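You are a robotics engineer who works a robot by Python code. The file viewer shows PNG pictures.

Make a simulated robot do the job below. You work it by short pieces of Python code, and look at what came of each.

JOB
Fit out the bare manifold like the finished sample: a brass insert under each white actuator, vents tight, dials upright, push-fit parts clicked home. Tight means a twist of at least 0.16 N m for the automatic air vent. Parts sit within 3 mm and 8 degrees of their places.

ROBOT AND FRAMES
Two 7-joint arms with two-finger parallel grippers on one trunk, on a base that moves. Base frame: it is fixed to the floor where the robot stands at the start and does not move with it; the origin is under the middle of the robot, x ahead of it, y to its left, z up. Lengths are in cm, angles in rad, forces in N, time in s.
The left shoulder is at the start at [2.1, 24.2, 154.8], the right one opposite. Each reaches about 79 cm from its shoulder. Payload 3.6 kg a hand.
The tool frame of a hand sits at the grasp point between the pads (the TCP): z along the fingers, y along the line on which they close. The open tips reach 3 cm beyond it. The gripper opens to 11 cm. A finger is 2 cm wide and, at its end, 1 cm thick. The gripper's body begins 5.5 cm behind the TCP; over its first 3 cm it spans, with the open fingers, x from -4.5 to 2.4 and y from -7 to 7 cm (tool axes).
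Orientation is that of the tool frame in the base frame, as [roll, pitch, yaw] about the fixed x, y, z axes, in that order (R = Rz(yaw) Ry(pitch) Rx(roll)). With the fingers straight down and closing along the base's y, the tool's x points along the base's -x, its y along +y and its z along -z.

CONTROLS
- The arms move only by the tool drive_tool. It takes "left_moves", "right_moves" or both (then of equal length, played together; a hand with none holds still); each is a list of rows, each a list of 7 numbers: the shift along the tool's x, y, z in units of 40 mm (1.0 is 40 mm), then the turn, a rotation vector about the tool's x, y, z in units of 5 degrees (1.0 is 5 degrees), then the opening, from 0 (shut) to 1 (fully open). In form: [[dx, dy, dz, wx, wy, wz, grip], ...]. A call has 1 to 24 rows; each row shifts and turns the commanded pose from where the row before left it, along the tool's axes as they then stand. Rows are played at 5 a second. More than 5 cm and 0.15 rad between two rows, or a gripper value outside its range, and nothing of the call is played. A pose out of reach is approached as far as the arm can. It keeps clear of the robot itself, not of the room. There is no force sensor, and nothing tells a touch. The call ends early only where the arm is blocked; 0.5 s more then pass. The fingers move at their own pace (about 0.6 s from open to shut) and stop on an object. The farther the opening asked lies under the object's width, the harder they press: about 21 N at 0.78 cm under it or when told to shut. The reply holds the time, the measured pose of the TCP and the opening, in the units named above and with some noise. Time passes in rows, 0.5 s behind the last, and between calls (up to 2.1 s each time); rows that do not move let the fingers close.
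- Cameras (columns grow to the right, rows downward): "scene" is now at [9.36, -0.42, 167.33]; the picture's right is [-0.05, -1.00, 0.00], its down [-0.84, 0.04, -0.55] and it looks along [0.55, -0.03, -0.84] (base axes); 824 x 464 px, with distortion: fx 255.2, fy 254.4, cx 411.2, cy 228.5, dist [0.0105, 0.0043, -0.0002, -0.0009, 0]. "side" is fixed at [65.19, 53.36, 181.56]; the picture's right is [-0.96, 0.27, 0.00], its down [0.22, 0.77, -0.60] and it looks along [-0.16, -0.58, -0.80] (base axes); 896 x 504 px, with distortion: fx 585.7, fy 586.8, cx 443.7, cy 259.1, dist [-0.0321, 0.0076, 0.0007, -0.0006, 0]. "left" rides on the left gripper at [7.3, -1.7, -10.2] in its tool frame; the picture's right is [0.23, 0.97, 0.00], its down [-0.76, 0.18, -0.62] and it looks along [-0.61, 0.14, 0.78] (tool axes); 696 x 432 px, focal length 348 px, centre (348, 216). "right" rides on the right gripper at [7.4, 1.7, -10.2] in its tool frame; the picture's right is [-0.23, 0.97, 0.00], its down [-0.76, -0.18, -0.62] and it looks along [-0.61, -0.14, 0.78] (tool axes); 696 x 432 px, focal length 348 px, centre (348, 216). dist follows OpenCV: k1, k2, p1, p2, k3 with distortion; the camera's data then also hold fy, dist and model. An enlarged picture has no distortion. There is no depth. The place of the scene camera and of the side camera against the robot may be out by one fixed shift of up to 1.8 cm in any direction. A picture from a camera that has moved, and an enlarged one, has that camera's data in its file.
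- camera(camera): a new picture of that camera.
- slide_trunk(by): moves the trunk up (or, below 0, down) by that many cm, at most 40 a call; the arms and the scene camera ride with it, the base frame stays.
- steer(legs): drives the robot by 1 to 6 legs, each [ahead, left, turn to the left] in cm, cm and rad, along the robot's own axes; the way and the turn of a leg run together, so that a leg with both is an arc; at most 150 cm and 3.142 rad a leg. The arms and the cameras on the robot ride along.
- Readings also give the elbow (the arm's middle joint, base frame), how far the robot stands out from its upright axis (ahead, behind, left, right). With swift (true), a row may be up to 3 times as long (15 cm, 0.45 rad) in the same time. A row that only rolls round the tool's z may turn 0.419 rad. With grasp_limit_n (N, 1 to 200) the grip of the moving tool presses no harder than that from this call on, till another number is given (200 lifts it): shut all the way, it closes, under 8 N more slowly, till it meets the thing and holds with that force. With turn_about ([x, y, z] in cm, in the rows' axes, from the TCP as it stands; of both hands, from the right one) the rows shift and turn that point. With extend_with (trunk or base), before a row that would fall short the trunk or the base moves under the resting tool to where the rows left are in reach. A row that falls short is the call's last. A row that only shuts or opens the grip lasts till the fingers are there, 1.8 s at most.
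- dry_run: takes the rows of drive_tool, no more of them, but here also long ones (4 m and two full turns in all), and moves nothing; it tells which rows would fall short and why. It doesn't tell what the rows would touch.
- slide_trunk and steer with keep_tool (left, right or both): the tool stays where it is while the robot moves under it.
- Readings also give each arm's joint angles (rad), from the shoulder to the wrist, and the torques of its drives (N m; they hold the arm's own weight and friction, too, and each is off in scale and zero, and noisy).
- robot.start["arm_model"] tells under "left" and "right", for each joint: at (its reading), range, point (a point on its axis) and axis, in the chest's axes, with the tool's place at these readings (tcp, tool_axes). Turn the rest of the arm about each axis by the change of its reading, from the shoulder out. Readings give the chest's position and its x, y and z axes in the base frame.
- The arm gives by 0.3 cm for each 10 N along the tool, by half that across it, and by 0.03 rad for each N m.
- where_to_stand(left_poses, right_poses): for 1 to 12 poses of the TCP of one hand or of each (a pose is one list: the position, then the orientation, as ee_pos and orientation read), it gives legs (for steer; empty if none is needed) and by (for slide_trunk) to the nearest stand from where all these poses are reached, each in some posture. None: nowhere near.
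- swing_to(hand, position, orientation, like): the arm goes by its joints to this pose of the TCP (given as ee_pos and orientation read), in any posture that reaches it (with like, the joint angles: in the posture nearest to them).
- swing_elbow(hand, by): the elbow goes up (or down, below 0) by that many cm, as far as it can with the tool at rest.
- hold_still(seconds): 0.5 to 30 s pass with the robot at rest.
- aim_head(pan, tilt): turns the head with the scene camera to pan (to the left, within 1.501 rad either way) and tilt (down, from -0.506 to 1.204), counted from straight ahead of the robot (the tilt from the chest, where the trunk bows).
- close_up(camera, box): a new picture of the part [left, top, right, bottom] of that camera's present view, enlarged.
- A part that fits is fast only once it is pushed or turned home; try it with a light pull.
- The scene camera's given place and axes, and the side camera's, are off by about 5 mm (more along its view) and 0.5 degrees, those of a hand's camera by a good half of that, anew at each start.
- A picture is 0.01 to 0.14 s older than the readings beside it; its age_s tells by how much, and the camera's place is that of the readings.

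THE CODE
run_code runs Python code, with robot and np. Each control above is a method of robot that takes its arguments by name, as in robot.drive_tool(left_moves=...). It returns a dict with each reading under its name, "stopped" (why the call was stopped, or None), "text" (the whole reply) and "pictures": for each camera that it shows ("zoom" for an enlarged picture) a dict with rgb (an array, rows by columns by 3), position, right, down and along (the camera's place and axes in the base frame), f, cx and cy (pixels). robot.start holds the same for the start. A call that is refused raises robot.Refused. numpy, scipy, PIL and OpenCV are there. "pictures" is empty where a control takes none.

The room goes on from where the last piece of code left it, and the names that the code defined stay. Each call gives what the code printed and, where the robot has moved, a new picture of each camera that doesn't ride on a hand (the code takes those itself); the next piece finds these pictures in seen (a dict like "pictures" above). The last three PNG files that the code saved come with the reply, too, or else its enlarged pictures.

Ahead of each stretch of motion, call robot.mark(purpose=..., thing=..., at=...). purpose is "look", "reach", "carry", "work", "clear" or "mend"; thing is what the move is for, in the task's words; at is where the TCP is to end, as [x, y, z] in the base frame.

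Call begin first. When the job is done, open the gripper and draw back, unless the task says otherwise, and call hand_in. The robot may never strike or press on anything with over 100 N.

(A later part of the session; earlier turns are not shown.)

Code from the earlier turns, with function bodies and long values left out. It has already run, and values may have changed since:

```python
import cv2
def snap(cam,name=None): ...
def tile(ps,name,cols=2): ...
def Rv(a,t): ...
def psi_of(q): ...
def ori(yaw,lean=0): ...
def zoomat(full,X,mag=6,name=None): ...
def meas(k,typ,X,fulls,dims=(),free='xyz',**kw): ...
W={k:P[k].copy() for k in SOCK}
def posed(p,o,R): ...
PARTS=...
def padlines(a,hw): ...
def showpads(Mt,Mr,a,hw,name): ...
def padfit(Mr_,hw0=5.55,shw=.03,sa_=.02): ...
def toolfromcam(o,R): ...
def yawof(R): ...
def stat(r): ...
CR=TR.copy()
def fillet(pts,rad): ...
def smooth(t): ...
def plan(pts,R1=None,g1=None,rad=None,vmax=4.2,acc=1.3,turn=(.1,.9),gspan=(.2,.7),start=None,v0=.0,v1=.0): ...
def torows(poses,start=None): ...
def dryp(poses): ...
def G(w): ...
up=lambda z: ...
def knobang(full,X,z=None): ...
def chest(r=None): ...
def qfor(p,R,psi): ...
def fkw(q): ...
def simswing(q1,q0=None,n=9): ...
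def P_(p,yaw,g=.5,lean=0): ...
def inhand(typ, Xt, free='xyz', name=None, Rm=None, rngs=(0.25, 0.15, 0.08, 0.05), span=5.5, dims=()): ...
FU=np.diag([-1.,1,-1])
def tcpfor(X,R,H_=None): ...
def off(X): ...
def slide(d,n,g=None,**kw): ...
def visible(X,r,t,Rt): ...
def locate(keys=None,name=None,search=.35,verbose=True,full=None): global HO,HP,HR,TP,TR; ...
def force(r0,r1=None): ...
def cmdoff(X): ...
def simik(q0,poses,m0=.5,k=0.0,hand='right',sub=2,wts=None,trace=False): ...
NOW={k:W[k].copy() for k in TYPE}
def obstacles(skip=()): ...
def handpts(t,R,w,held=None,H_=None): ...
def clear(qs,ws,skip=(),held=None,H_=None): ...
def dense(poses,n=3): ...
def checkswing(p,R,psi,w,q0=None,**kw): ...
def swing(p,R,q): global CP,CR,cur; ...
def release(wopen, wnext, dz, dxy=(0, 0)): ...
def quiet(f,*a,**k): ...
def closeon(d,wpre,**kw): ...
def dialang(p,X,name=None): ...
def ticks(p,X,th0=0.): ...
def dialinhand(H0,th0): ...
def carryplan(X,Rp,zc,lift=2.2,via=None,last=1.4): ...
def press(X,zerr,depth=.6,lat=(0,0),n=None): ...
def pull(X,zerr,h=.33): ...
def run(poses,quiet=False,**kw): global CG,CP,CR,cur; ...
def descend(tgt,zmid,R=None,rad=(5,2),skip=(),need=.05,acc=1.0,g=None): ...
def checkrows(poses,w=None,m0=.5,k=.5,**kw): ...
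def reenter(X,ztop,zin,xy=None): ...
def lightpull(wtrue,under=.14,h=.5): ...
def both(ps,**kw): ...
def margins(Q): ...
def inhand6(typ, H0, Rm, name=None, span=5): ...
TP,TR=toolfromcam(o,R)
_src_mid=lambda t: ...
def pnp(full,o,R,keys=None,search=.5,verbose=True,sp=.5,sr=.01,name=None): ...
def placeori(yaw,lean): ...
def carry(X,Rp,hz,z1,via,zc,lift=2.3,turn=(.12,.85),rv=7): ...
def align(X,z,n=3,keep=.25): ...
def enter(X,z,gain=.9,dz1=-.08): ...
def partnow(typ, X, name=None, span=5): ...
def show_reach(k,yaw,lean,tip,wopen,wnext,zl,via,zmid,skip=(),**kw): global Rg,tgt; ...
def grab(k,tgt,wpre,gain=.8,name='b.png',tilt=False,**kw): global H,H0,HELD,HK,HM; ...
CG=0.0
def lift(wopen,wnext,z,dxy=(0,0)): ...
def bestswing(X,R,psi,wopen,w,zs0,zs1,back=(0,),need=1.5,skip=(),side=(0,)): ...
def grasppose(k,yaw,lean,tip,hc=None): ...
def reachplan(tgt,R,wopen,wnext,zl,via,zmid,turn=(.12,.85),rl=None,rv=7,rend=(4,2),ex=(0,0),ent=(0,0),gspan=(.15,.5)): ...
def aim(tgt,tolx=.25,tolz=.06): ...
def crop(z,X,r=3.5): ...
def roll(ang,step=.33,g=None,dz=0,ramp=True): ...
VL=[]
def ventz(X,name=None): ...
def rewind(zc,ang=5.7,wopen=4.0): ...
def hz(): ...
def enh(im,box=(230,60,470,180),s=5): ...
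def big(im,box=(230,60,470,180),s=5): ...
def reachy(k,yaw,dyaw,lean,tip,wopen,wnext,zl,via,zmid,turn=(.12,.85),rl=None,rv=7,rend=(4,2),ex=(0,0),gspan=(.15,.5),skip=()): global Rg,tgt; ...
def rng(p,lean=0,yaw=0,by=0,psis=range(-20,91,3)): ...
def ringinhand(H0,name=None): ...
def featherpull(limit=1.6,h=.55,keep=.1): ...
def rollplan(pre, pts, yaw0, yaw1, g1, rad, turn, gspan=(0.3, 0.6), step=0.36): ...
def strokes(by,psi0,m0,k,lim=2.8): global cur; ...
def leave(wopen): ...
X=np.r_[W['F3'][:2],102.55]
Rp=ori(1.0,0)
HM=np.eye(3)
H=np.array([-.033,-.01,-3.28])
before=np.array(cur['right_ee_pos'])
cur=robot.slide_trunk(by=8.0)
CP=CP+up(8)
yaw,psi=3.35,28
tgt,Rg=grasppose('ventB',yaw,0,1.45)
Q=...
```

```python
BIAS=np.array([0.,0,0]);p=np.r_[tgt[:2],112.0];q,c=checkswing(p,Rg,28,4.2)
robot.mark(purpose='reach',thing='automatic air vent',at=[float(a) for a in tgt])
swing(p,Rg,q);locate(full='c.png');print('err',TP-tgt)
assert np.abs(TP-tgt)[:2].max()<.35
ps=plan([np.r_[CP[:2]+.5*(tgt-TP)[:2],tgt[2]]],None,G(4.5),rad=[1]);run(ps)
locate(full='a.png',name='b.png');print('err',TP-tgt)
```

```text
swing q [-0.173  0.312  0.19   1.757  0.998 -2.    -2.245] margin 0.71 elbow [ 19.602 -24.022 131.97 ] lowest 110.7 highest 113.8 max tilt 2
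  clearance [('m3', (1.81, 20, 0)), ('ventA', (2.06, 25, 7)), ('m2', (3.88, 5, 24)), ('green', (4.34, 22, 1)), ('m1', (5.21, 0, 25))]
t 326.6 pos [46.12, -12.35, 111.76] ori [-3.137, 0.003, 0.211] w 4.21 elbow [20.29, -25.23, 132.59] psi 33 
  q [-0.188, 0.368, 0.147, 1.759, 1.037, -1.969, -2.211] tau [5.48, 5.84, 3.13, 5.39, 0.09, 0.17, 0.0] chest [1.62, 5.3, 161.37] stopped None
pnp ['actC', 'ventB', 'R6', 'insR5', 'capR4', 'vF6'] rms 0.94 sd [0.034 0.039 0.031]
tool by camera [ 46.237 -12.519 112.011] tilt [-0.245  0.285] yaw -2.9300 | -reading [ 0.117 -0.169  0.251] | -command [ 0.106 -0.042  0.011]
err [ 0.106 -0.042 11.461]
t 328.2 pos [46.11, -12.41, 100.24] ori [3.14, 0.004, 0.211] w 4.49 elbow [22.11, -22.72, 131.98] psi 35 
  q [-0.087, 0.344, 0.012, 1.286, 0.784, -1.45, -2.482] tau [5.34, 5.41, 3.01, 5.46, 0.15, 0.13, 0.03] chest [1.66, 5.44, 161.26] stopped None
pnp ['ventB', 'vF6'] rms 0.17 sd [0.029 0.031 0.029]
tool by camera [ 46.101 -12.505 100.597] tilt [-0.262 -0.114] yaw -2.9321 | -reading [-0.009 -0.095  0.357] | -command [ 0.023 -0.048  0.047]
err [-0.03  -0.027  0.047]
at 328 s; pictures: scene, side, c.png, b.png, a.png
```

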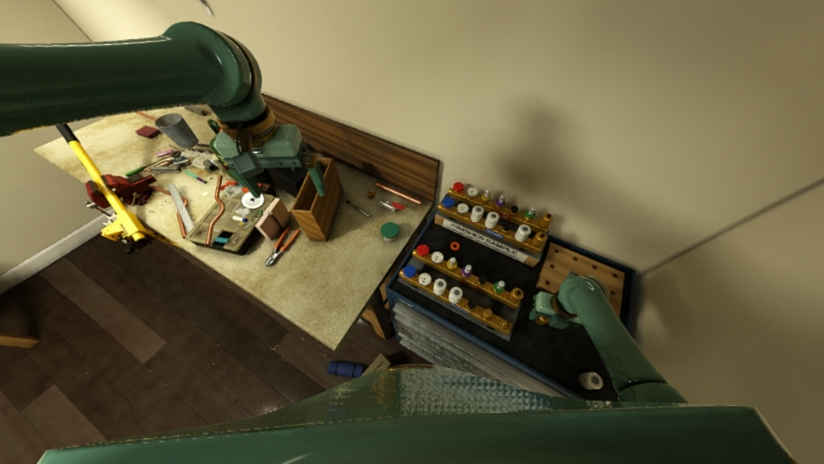

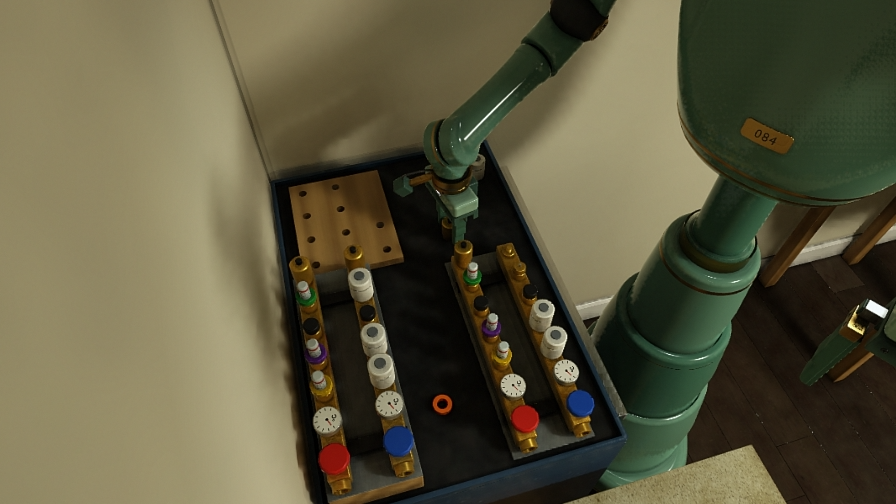

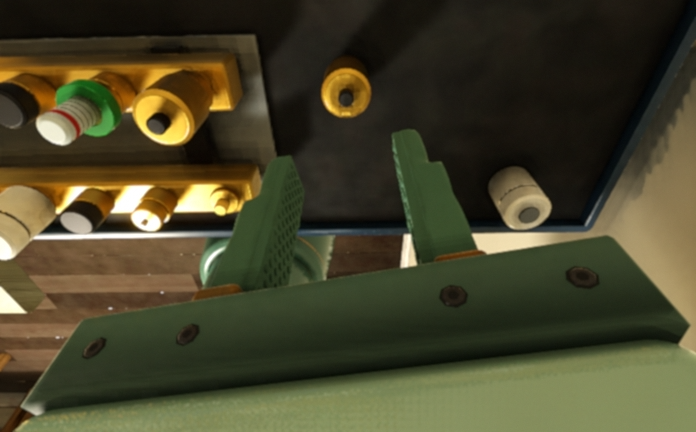

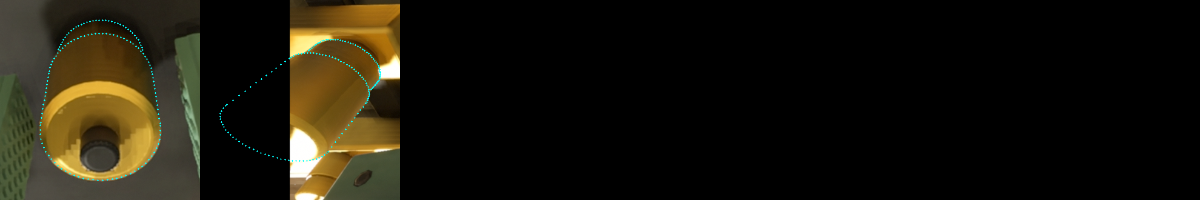

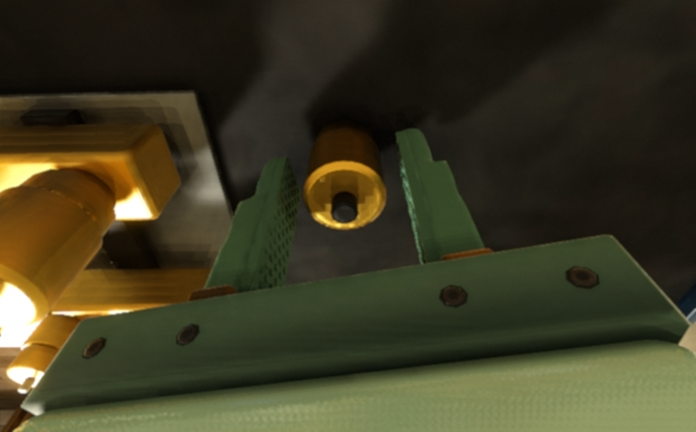

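```python
grab('ventB',TP.copy(),4.2)
X=W['R6'].copy();YAW=4.25;Rp=ori(YAW);hov=tcpfor(X+up(1.75),Rp)
ps=plany([np.r_[CP[:2],107.0],[hov[0]+.3,hov[1]-.5,108.2],hov],Rp,0.,rad=[(3.5,3),(3,1.1)],dyaw=YAW-3.35,step=.14,turn=(.15,.9))
Q=checkrows(ps,w=3.1,m0=0,k=0,skip=['ventB'],held=(1.56,0),H_=H);dryp(ps)
print(np.c_[np.array([p[0] for p in ps]),Q[:,6],np.linalg.norm(np.array(torows(ps))[:,3:6],axis=1)*np.radians(5)])
```

```text
pnp ['vF6'] rms 0.05 sd [0.057 0.074 0.059]
tool by camera [ 46.041 -12.484 100.597] tilt [-0.022 -0.021] yaw -2.9312 | -reading [-0.039 -0.064  0.317] | -command [-0.037 -0.028  0.047]
w 3.02 moved [-0.061  0.02   0.   ] asked [0. 0. 0.] expected [-0.092  0.011 -4.497] F [-0.574 -0.094 -0.645]
in hand (upright tool frame) [-0.074 -0.019 -4.497] [0.63] 
  psi [35, 36, 37, 36, 34, 31] q end [-0.175  0.378 -0.292  1.734  0.843 -1.746 -2.815] elbow [ 19.891 -24.501 132.137] min elbow y -25.8 min margin 0.19
  clearance [('mat', (0.14, 0, 51)), ('R6', (1.19, 32, 58)), ('ventA', (1.77, 0, 19)), ('barR', (2.15, 32, 51)), ('R5', (2.36, 32, 53))]
dry 11 every row is in reach
[[ 46.078 -12.456 101.143  -2.469   0.   ]
 [ 46.078 -12.456 102.83   -2.429   0.   ]
 [ 45.956 -12.311 105.06   -2.459   0.104]
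 [ 45.288 -11.517 106.674  -2.504   0.128]
 [ 44.205 -10.228 107.296  -2.559   0.128]
 [ 43.073  -8.881 107.478  -2.623   0.128]
 [ 41.928  -7.518 107.66   -2.687   0.128]
 [ 40.72   -6.081 107.852  -2.749   0.128]
 [ 39.368  -4.46  107.954  -2.808   0.128]
 [ 38.39   -3.224 107.456  -2.809   0.025]
 [ 38.229  -2.974 106.947  -2.815   0.   ]]
at 329 s; pictures: scene, side, a.png, b.png
```

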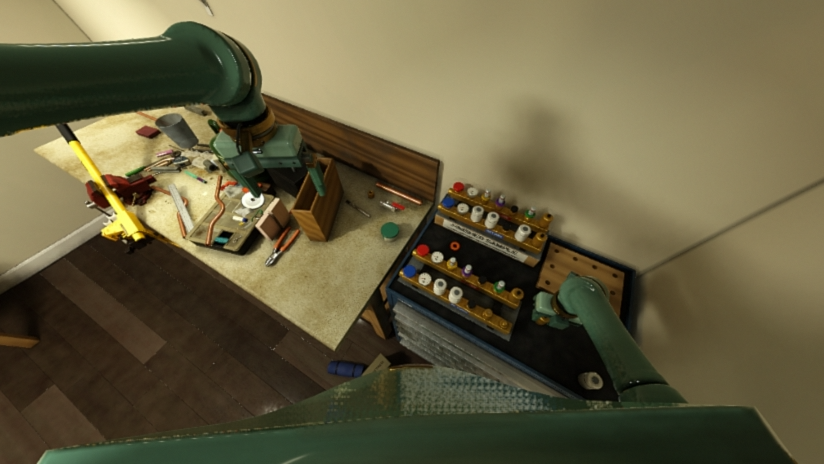

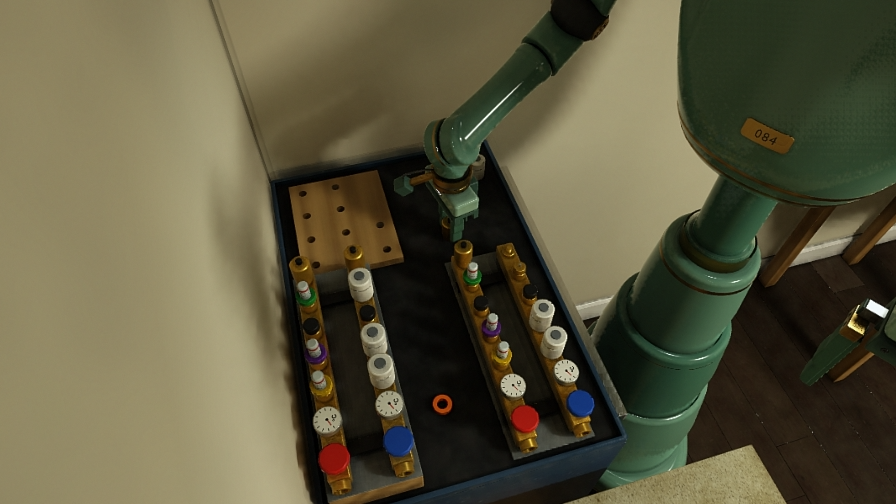

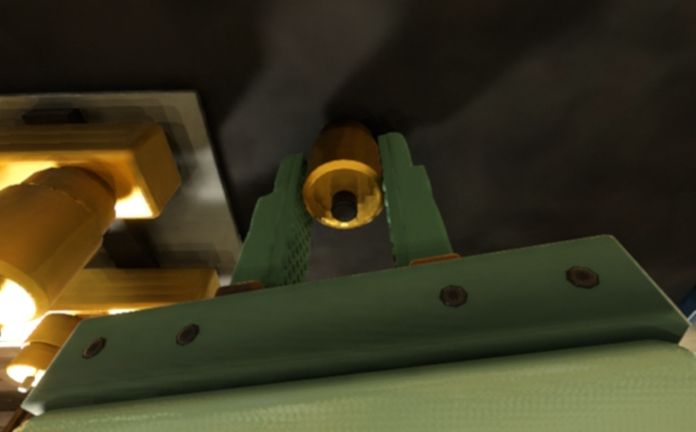

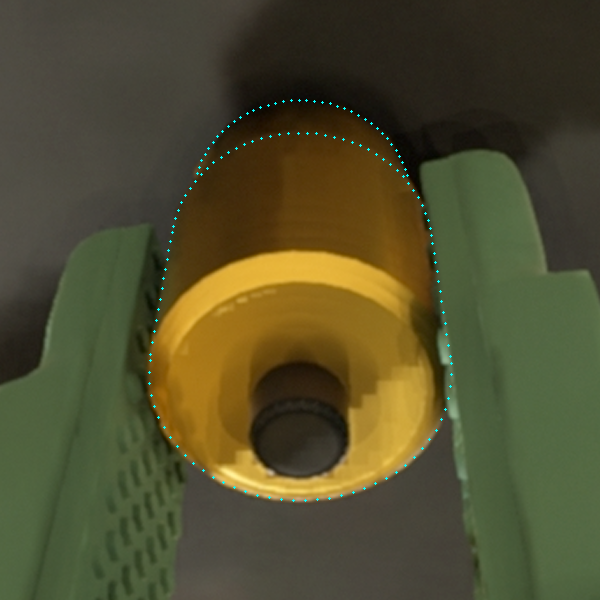

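```python
robot.mark(purpose='carry',thing='automatic air vent',at=[float(a) for a in tcpfor(X+up(.5),Rp)])
run(ps);PARTS.pop('R6');locate(full='a.png',name='c.png');ref0=cur;print(off(X))
inhand('vent',H,'xy',Rm=HM,span=7)
sd=snap('side');ovs=[];Xv=X+off(X)
meas('v','vent',Xv,[sd],free='xy',rngs=(.2,.12,.06));print(Xv)
ovs.append(crop(zoomat(sd,X+up(2.5),6),X+up(2.5),4));tile([cv2.resize(o,(450,450)) for o in ovs],'b.png',2)
```

```text
t 331.6 pos [38.22, -2.75, 106.8] ori [3.14, -0.003, 1.107] w 3.02 elbow [21.12, -25.23, 132.37] psi 35 
  q [-0.159, 0.426, -0.349, 1.738, 0.864, -1.723, -2.768] tau [4.87, 3.97, 3.4, 6.33, 0.18, 0.14, 0.0] chest [1.64, 5.44, 161.23] stopped None
pnp ['insR5', 'vF6'] rms 0.65 sd [0.03  0.03  0.039]
tool by camera [ 38.289  -2.904 106.952] tilt [ 0.166 -0.097] yaw -2.0338 | -reading [ 0.069 -0.154  0.152] | -command [0.06  0.07  0.005]
[0.073 0.063 1.755]
in hand (upright tool frame) [-0.121 -0.01  -4.497] [0.54] 
v [ 38.292  -2.851 102.455] [[1.56, 1.2, 4.15, 0.2], [1.38, 0.0, 1.2, 0.05]] [0.59]
[ 38.318  -2.837 102.455]
at 332 s; pictures: scene, side, c.png, a.png, b.png
```

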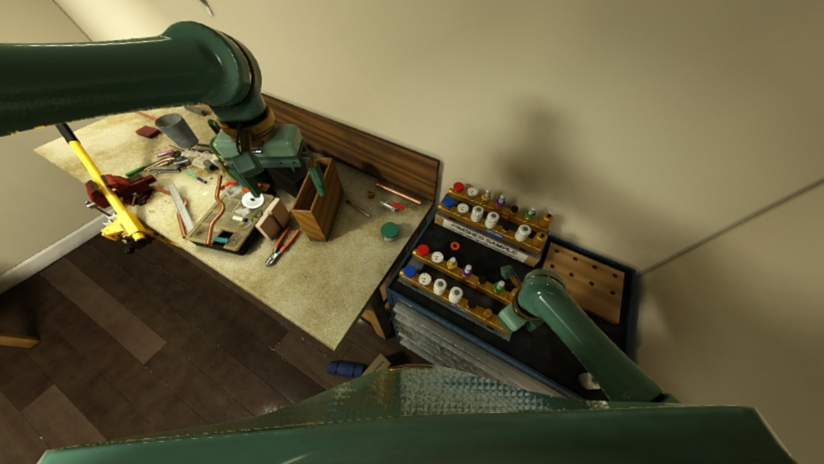

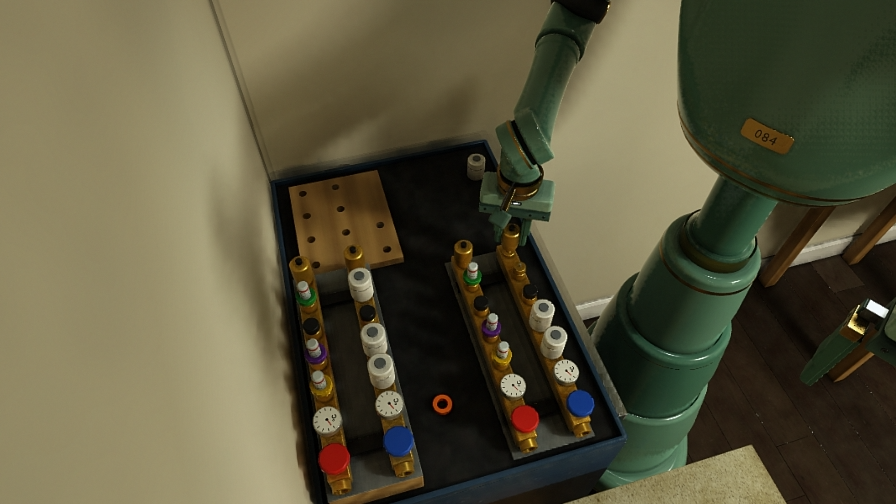

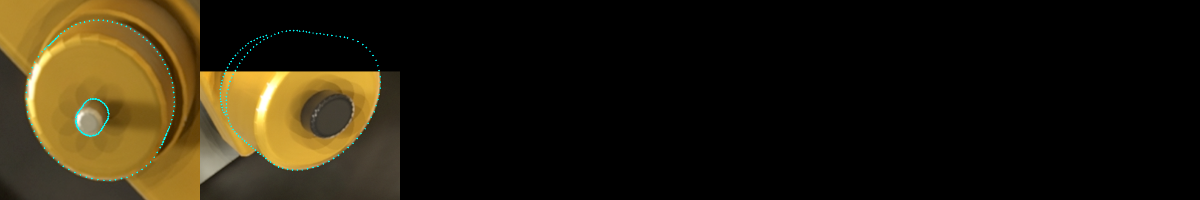

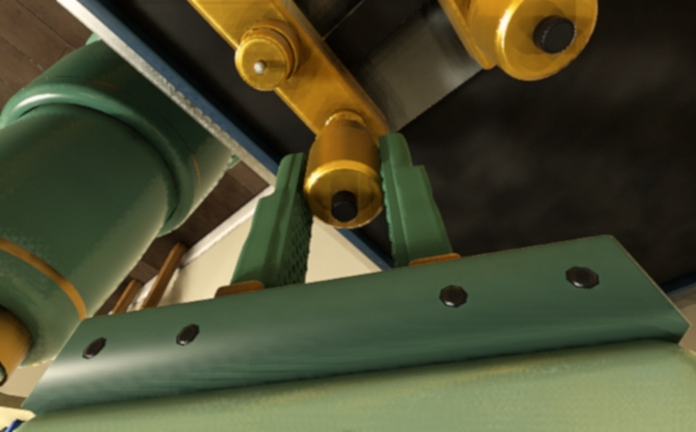

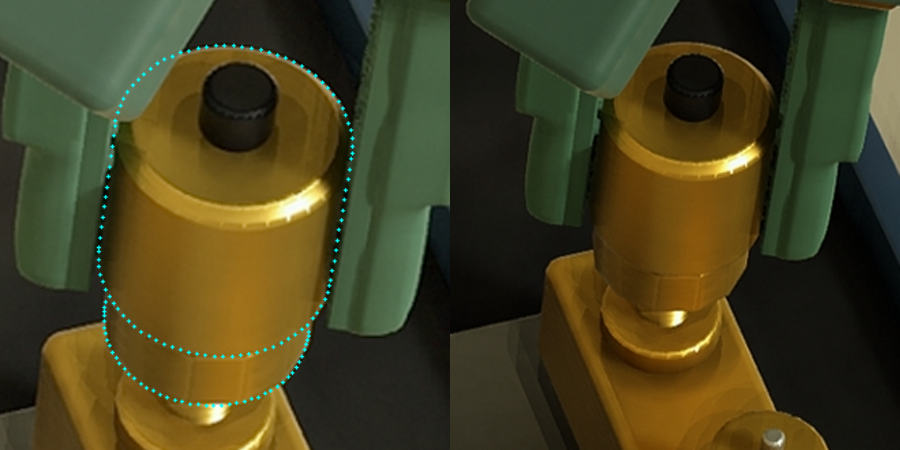

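```python
H=np.array([-.10,-.012,-4.497]);BIAS=np.array([.03,.03,0.])
align(X,1.22,n=3);ref0=cur
e=off(X);co=cmdoff(X);want=.5*(co[:2]-e[:2])+.5*np.array([-.03,-.02]);c=CP+np.r_[want-co[:2],-.06];d=.25-cmdoff(X)[2]+.06
run([(c,CR,0.)]+[(c+up(d*a),CR,0.) for a in(.2,.5,.8,1)]);locate(verbose=False,full='a.png');print(off(X),cmdoff(X),force(ref0));VL.clear();ventz(X,'b.png')
```

```text
pnp ['insR5', 'vF6'] rms 0.75 sd [0.03  0.03  0.038]
tool by camera [ 38.202  -3.011 106.36 ] tilt [ 0.068 -0.168] yaw -2.0357 | -reading [ 0.072 -0.211  0.19 ] | -command [ 0.041  0.016 -0.056]
ALIGN from [0.091 0.083 1.755] to [-0.004 -0.03   1.162] cmd [-0.051 -0.032  1.219] F [ 0.877  0.632 -2.492]
t 333.7 pos [38.1, -2.86, 105.43] ori [3.137, 0.001, 1.108] w 3.03 elbow [21.88, -25.36, 132.31] psi 38 
  q [-0.141, 0.443, -0.391, 1.686, 0.846, -1.655, -2.777] tau [5.76, 3.54, 3.01, 5.22, 0.23, 0.19, -0.01] chest [1.63, 5.43, 161.23] stopped None
pnp ['insR5', 'vF6'] rms 0.61 sd [0.029 0.028 0.036]
tool by camera [ 38.204  -3.032 105.616] tilt [ 0.045 -0.222] yaw -2.0337 | -reading [ 0.104 -0.172  0.186] | -command [ 0.031 -0.026  0.169]
[-0.004 -0.055  0.418] [-0.038 -0.011  0.25 ] [ 0.047  0.235 -1.624]
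vent above seat (side) 0.474 [0.61] q7 -2.777 tau7 -0.01
at 334 s; pictures: scene, side, a.png, b.png
```

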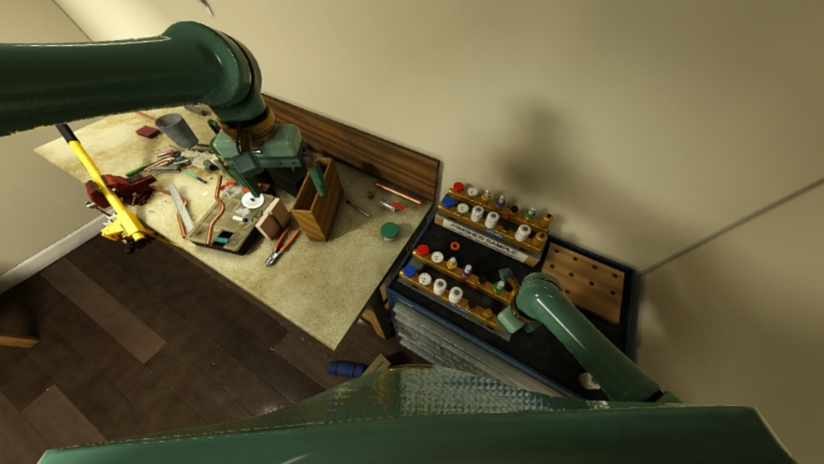

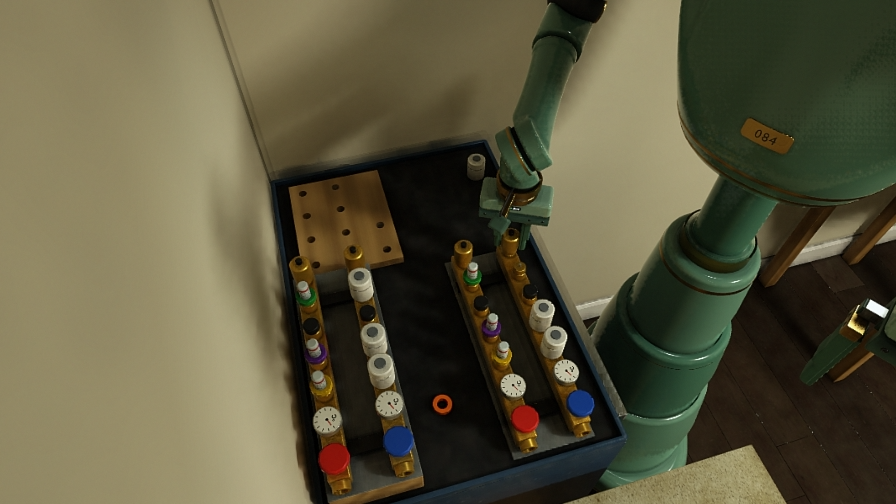

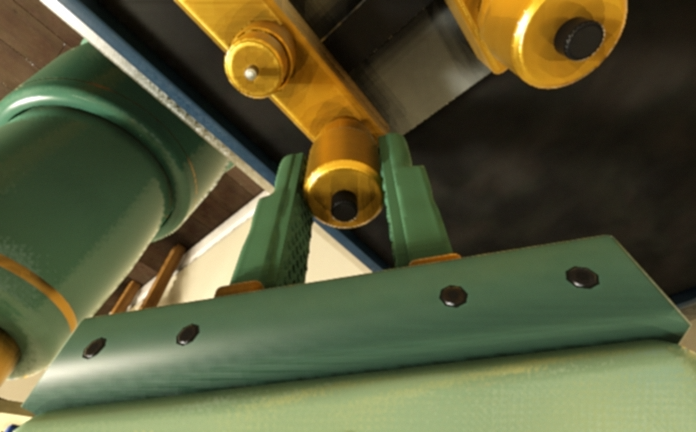

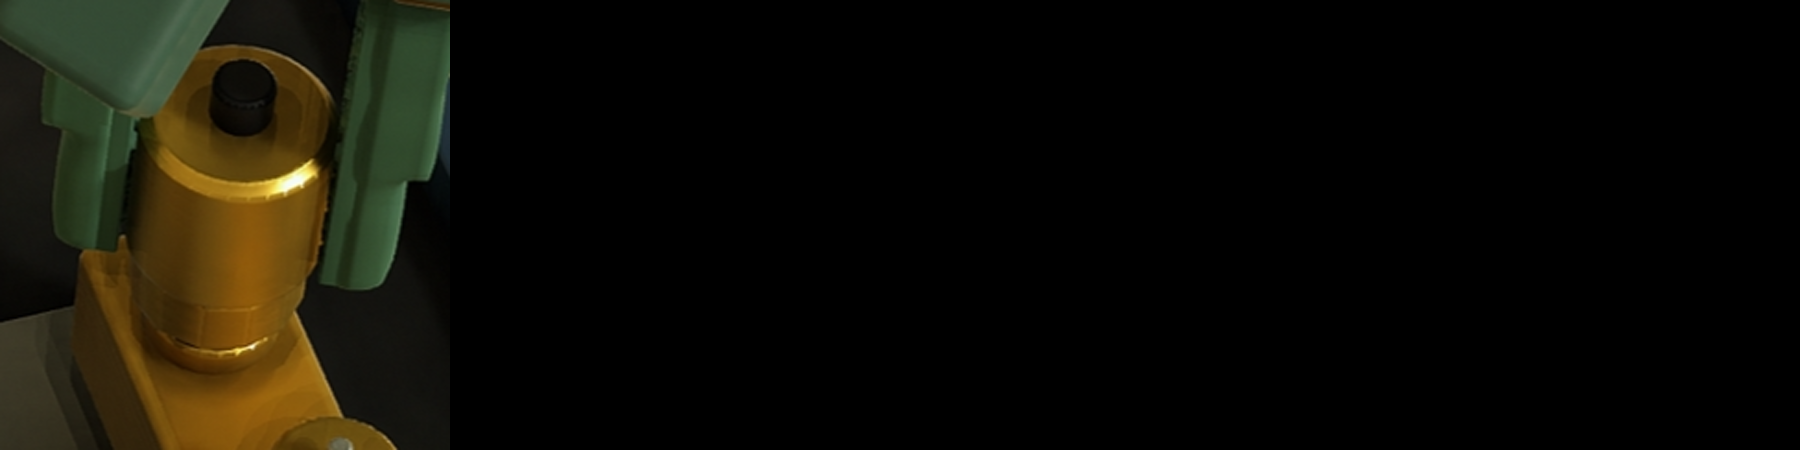

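```python
def rollabout(ang,step=.34,dz=0,ramp=True,Hx=None,g=None,start=None):
    p0,R0=start or (CP,CR);Hx=np.r_[H[:2],0] if Hx is None else Hx;g=CG if g is None else g;ax=p0+R0@FU@Hx
    n=int(np.ceil(abs(ang)/step))+(1 if ramp else 0);w_=np.ones(n)
    if ramp and n>2: w_[0]=w_[-1]=.5
    out=[]
    for a in np.cumsum(w_)/w_.sum():
        R=R0@Rv([0,0,1],ang*a);out.append((ax-R@FU@Hx+up(dz*a),R,g))
    return out
ps=rollabout(6.05,dz=-.1);Q=checkrows(ps,w=3.1,m0=0,k=0,skip=['ventB']);t=dryp(ps)
assert 'every row' in t
robot.mark(purpose='work',thing='automatic air vent',at=[float(a) for a in tcpfor(X,Rp)])
run(ps);TURN=6.05;locate(full='a.png');print(off(X),cmdoff(X),force(ref0));ventz(X,'b.png')
```

```text
psi [34, 20, 5, -9, -24, -32, -31, -31, -31, -31] q end [-0.058 -0.401  0.575  1.674  0.16  -1.656  2.289] elbow [ 11.015  -4.712 132.016] min elbow y -24.7 min margin 0.00
  clearance [('R6', (0.55, 31, 39)), ('i1', (1.19, 13, 1)), ('R5', (1.27, 14, 1)), ('barR', (2.09, 29, 24)), ('ventA', (2.33, 46, 27))]
dry 19 every row is in reach
t 337.9 pos [38.18, -2.91, 105.26] ori [3.14, 0.003, 1.344] w 3.02 elbow [12.29, -14.59, 130.3] psi -3 
  q [-0.206, -0.056, 0.127, 1.676, 0.515, -1.763, 2.773] tau [2.98, -0.93, -0.63, 3.95, 0.73, 0.49, 0.05] chest [1.57, 5.49, 161.3] stopped None
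pnp ['insR5', 'vF6'] rms 0.87 sd [0.03  0.029 0.037]
tool by camera [ 38.23   -3.03  105.472] tilt [ 0.015 -0.315] yaw -1.7960 | -reading [ 0.05  -0.12   0.212] | -command [ 0.034 -0.018  0.125]
[-0.003 -0.055  0.274] [-0.038 -0.011  0.15 ] [-3.649  3.955 -5.417]
vent above seat (side) 0.317 [0.49] q7 2.773 tau7 0.05
at 338 s; pictures: scene, side, a.png, b.png
```

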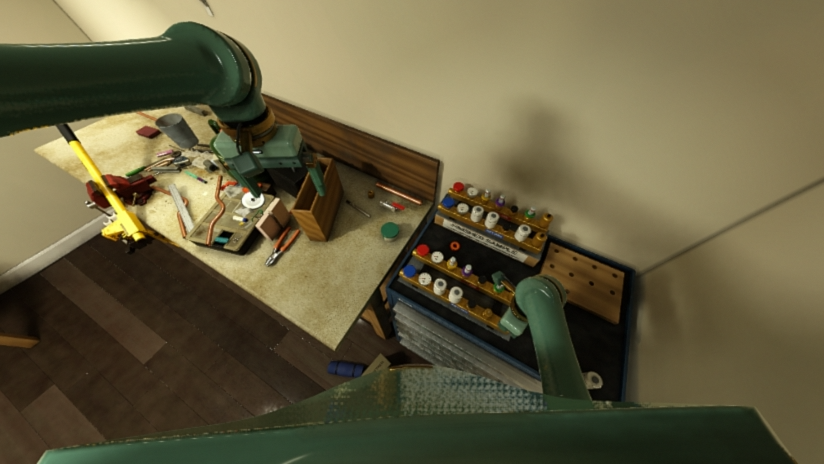

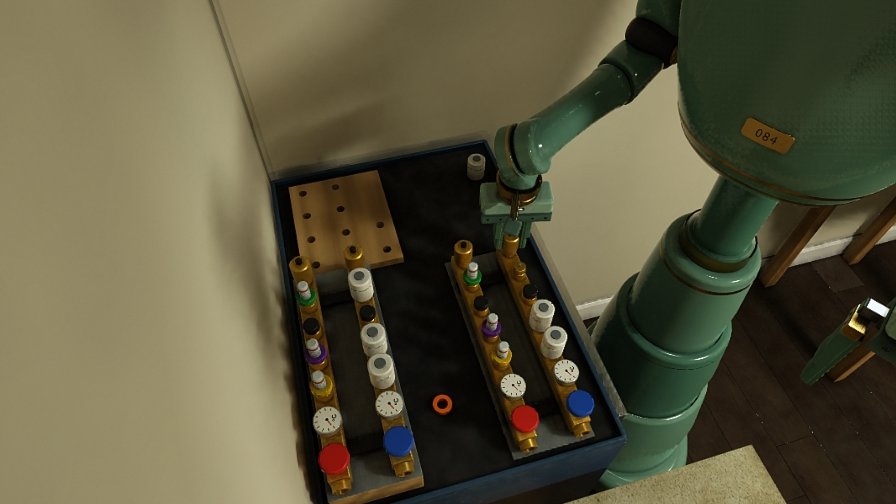

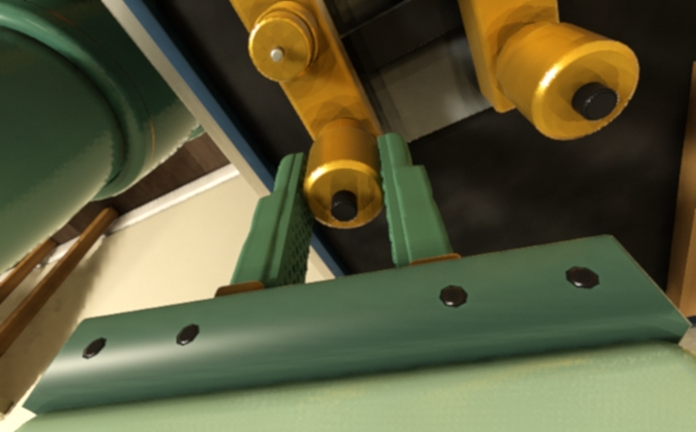

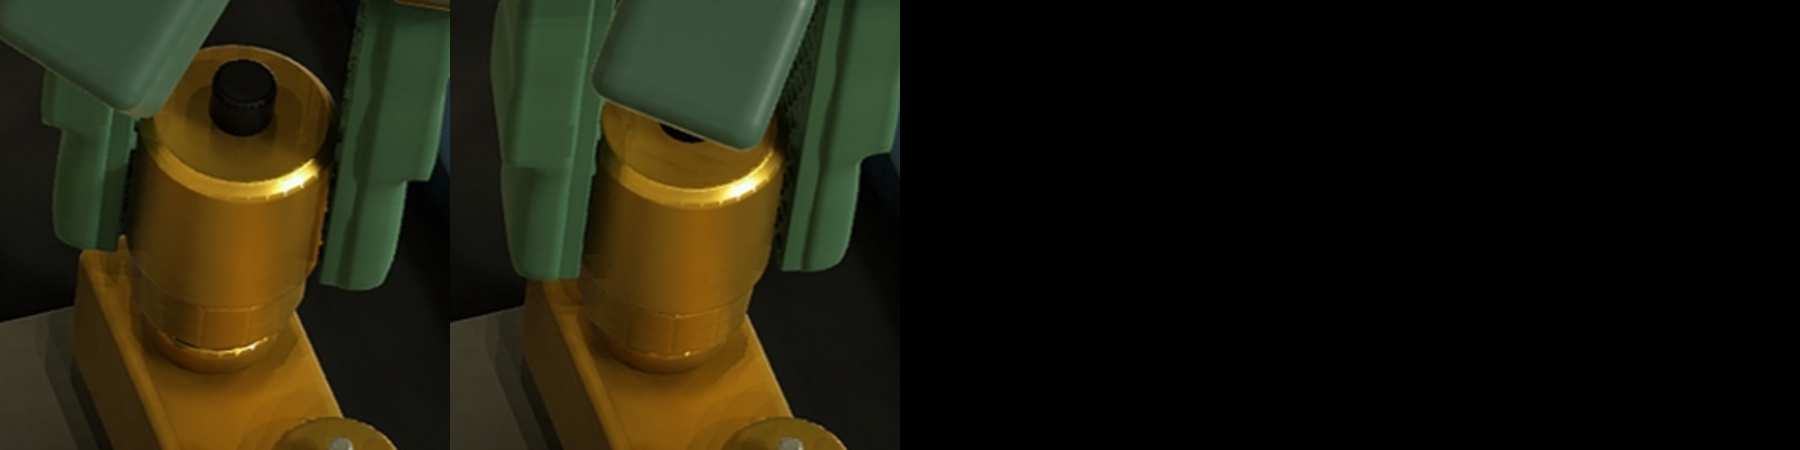

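```python
def rewindps(xy,zc,ang,wopen=4.2,step=.37):
    b=np.r_[xy,zc];ps=[(np.r_[CP[:2],zc],CR,G(wopen))];n=int(np.ceil(ang/step))+1;w_=np.ones(n);w_[0]=w_[-1]=.5;u=np.cumsum(w_)/w_.sum()
    ps+=[(ps[0][0]+(b-ps[0][0])*min(1,a*4),CR@Rv([0,0,1],-ang*a),G(wopen)) for a in u];ps.append((b,ps[-1][1],0.));return ps
for ang in(5.9,6.3,6.6):
    ps=rewindps(X[:2]+[-.01,-.02],105.45,ang);Q=checkrows(ps,w=4.2,m0=0,k=0,skip=['ventB']);dryp(ps)
```

```text
psi [-2, 10, 26, 41, 53, 63, 70, 77, 83, 84] q end [ 0.4    0.832 -1.308  1.67   1.033 -1.243 -2.218] elbow [ 35.595 -26.823 140.559] min elbow y -27.7 min margin 0.23
  clearance [('i1', (0.64, 16, 32)), ('R5', (0.92, 21, 25)), ('R6', (1.62, 0, 39)), ('barR', (2.15, 56, 7)), ('wallR', (2.39, 35, 51))]
dry 19 every row is in reach
  psi [-2, 9, 25, 39, 51, 61, 68, 75, 80, 86, 87] q end [ 0.451  0.84  -1.38   1.67   1.038 -1.213 -2.594] elbow [ 36.363 -26.516 141.111] min elbow y -27.7 min margin 0.23
  clearance [('i1', (0.65, 16, 32)), ('R5', (0.92, 22, 25)), ('R6', (1.62, 0, 39)), ('barR', (2.15, 57, 24)), ('wallR', (2.4, 38, 51))]
dry 21 every row is in reach
  psi [-2, 9, 26, 41, 53, 62, 70, 77, 82, 88, 89] q end [ 0.491  0.844 -1.436  1.67   1.041 -1.191 -2.876] elbow [ 36.933 -26.253 141.531] min elbow y -27.7 min margin 0.13
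  clearance [('i1', (0.64, 16, 32)), ('R5', (0.91, 21, 25)), ('R6', (1.62, 0, 39)), ('barR', (2.15, 54, 24)), ('wallR', (2.39, 35, 51))]
dry 21 every row is in reach
at 338 s; pictures: scene, side
```

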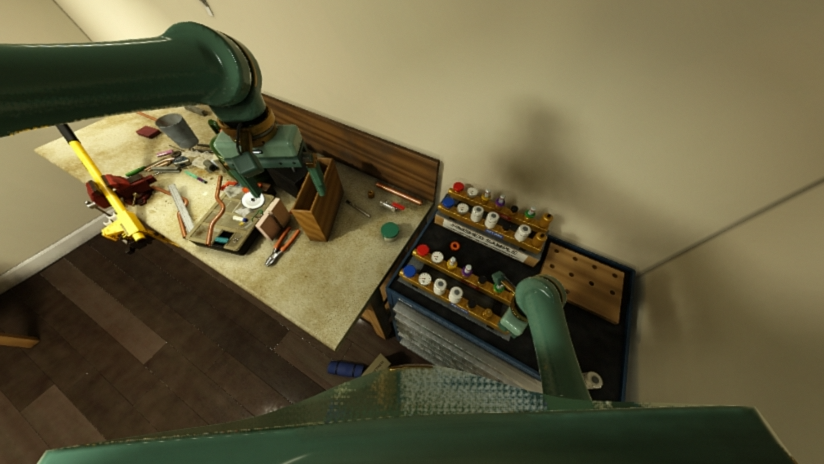

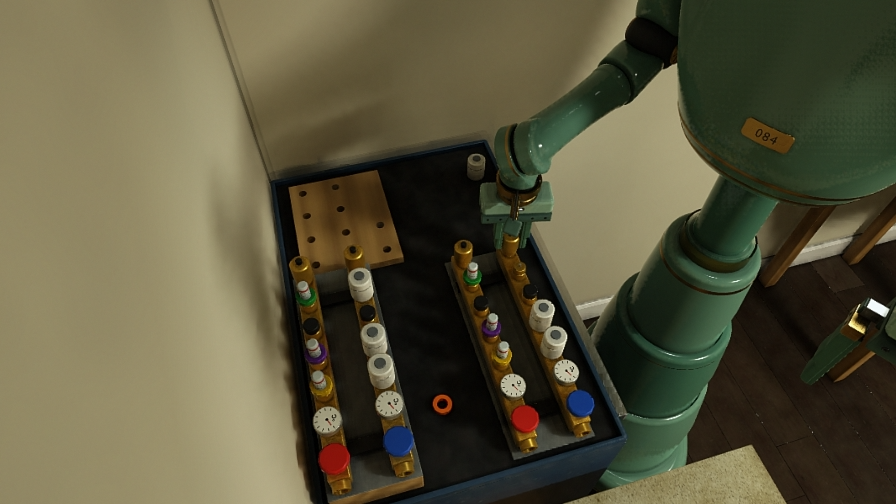

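```python
def rewindps(xy,zc,ang,wopen=4.2,step=.37):
    b=np.r_[xy,zc];ps=[(np.r_[CP[:2],TP[2]],CR,G(wopen))];n=int(np.ceil(ang/step))+1;w_=np.ones(n);w_[0]=w_[-1]=.5;u=np.cumsum(w_)/w_.sum()
    ps+=[(ps[0][0]+(b-ps[0][0])*min(1,a*7),CR@Rv([0,0,1],-ang*a),G(wopen)) for a in u];ps.append((b,ps[-1][1],0.));return ps
ps=rewindps(X[:2]+[-.01,-.02],106.1,6.5);Q=checkrows(ps,w=4.2,m0=0,k=0,skip=['ventB'])
run(ps);locate(verbose=False);H=FU@TR.T@(X+up(.29)-TP);print('H',H);H=inhand('vent',H,'xy','a.png',span=7);print(off(X),cmdoff(X))
ps=rollabout(6.5,dz=-.16,step=.35);t=dryp(ps)
```

```text
psi [-2, 9, 25, 40, 52, 61, 69, 75, 81, 86, 87] q end [ 0.465  0.854 -1.39   1.697  1.047 -1.226 -2.778] elbow [ 36.628 -26.716 141.502] min elbow y -28.0 min margin 0.22
  clearance [('i1', (0.64, 16, 32)), ('R5', (1.5, 21, 25)), ('R6', (1.62, 0, 39)), ('wallR', (2.14, 35, 51)), ('barR', (2.17, 2, 24))]
Traceback (most recent call last):
  File "code217", line 5, in <module>
    run(ps);locate(verbose=False);H=FU@TR.T@(X+up(.29)-TP);print('H',H);H=inhand('vent',H,'xy','a.png',span=7);print(off(X),cmdoff(X))
    ~~~^^^^
  File "code58", line 5, in run
    cur=robot.drive_tool(right_moves=torows(ps),**kw);CP,CR,CG=ps[-1][0].copy(),ps[-1][1].copy(),ps[-1][2]
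Refused: row 3 steps farther than a row can; nothing moved
at 338 s; pictures: scene, side
```

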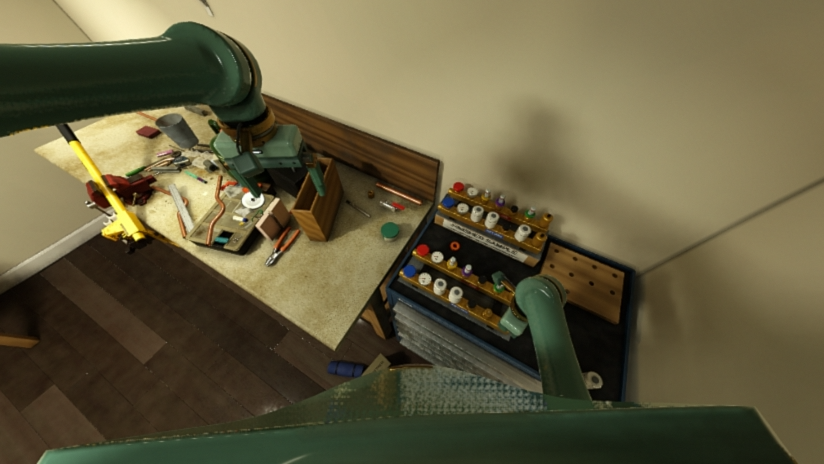

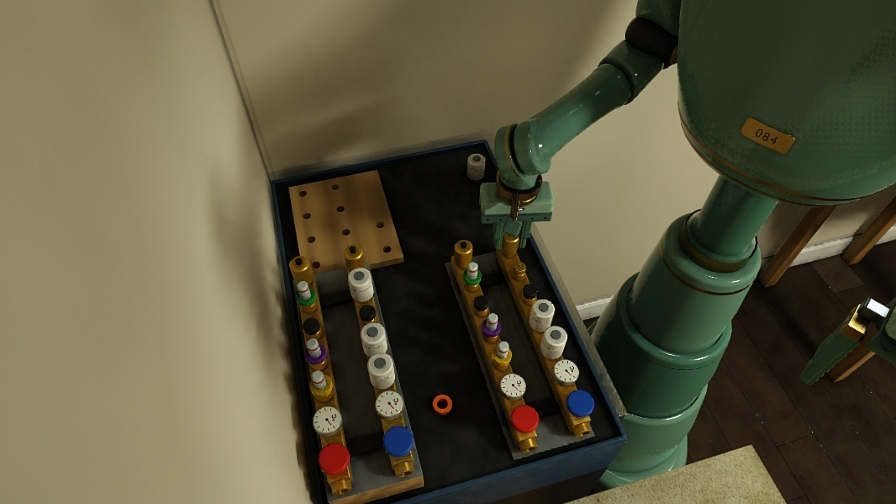

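```python
def rewindps(xy,zc,ang,wopen=4.2,step=.37):
    b=np.r_[xy,zc];ps=[(np.r_[CP[:2],TP[2]],CR,G(wopen)),(b,CR@Rv([0,0,1],-.14),G(wopen))];n=int(np.ceil((ang-.14)/step+.5));w_=np.ones(n);w_[-1]=.5;u=np.cumsum(w_)/w_.sum()
    ps+=[(b,CR@Rv([0,0,1],-.14-(ang-.14)*a),G(wopen)) for a in u];ps.append((b,ps[-1][1],0.));return ps
ps=rewindps(X[:2]+[-.01,-.02],106.05,6.5);Q=checkrows(ps,w=4.2,m0=0,k=0,skip=['ventB'])
run(ps);locate(verbose=False);H=FU@TR.T@(X+up(.29)-TP);print('H',H);H=inhand('vent',H,'xy','a.png',span=7);print(off(X),cmdoff(X))
ps=rollabout(6.5,dz=-.16,step=.35);t=dryp(ps)
```

```text
psi [-2, 8, 24, 39, 52, 61, 69, 75, 81, 86, 87] q end [ 0.466  0.853 -1.392  1.695  1.047 -1.224 -2.779] elbow [ 36.637 -26.688 141.494] min elbow y -27.9 min margin 0.22
  clearance [('i1', (0.64, 16, 32)), ('R5', (1.45, 42, 1)), ('R6', (1.62, 0, 39)), ('wallR', (2.16, 35, 51)), ('barR', (2.17, 2, 24))]
t 342.9 pos [38.29, -2.69, 105.76] ori [-3.139, -0.003, 1.557] w 3.02 elbow [36.58, -26.36, 141.15] psi 87 
  q [0.459, 0.852, -1.382, 1.696, 1.047, -1.227, -2.779] tau [8.66, 5.33, 5.23, 3.43, -0.09, 0.07, 0.05] chest [1.63, 5.33, 161.09] stopped None
tool by camera [ 38.264  -2.891 105.98 ] tilt [-0.322  0.05 ] yaw -1.5848 | -reading [-0.026 -0.201  0.22 ] | -command [ 0.029  0.029 -0.07 ]
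H [ 0.013  0.01  -4.99 ]
in hand (upright tool frame) [ 0.065 -0.017 -4.99 ] [0.65] 
[-0.028 -0.051  0.29 ] [-0.028 -0.085  0.36 ]
dry 20 every row is in reach
at 343 s; pictures: scene, side, a.png
```

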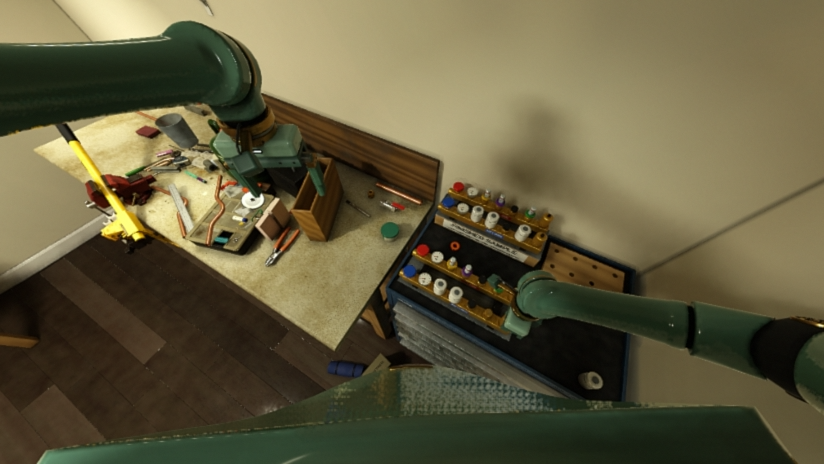

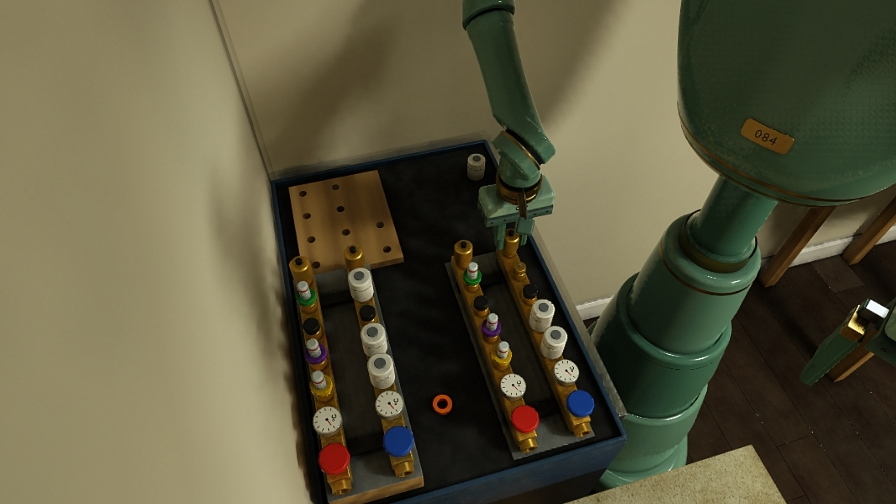

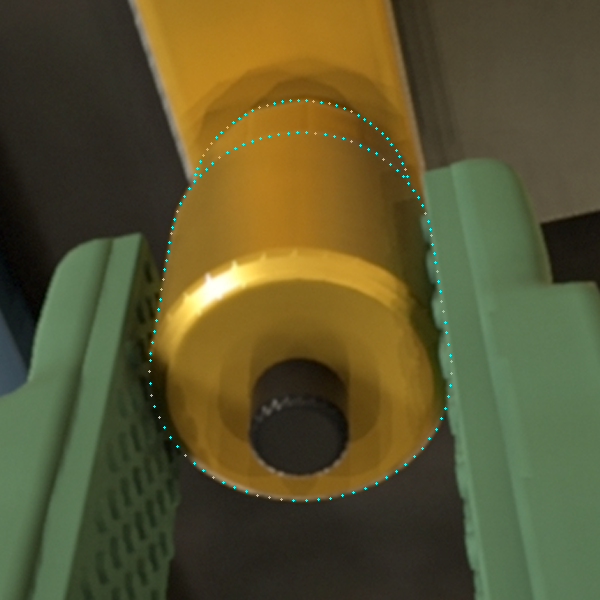

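```python
import inspect
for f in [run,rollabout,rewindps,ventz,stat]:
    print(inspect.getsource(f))
print(len(ps), TURN, X, H)
stat()
```

```text
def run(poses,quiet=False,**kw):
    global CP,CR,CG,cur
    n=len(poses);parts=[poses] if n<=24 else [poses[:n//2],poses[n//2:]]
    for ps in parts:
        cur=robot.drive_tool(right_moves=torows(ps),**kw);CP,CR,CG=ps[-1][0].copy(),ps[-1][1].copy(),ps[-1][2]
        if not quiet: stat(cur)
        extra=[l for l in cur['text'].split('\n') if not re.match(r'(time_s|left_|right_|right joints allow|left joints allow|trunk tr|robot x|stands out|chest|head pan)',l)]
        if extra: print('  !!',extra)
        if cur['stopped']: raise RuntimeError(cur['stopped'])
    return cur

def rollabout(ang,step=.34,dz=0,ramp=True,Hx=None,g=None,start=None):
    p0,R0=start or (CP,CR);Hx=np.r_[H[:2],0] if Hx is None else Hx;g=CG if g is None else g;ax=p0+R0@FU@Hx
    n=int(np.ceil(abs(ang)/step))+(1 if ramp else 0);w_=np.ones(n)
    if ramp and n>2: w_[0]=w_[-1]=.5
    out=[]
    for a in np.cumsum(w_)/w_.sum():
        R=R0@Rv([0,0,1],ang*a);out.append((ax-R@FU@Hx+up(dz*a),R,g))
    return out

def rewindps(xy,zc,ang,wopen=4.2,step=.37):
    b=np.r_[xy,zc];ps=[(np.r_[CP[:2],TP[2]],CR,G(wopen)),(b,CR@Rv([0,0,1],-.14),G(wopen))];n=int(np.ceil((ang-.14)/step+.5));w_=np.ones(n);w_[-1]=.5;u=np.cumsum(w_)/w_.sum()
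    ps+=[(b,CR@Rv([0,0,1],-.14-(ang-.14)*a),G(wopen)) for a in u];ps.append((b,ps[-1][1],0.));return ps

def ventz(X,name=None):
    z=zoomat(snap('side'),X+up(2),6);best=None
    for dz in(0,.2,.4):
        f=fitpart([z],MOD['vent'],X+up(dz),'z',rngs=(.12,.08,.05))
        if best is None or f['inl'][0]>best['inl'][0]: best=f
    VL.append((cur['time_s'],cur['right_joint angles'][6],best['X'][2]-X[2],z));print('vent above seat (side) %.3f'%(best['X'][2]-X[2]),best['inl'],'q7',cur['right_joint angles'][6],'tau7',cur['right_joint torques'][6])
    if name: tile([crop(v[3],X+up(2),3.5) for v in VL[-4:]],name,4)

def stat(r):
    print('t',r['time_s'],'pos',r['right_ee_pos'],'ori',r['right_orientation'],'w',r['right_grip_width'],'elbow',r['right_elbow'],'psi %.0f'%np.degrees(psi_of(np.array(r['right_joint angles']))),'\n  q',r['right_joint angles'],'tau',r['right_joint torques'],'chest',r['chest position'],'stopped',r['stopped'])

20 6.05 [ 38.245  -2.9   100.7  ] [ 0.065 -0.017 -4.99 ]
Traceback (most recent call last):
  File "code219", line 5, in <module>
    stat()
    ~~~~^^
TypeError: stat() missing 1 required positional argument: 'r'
at 343 s; pictures: none, as the robot has not moved
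```

```python
robot.mark(purpose='work',thing='automatic air vent',at=[float(v) for v in ps[-1][0]])
run(ps);TURN+=6.5
ventz(X,'v.png')
```

```text
t 347.3 pos [38.27, -2.7, 105.67] ori [-3.14, -0.001, 1.333] w 3.02 elbow [12.54, -14.91, 130.23] psi -3 
  q [-0.208, -0.063, 0.134, 1.693, 0.524, -1.784, 2.786] tau [2.36, 0.24, 1.12, 4.2, -0.11, -0.37, 0.02] chest [1.71, 5.47, 161.28] stopped None
vent above seat (side) 0.199 [0.54] q7 2.786 tau7 0.02
at 347 s; pictures: scene, side, v.png
```

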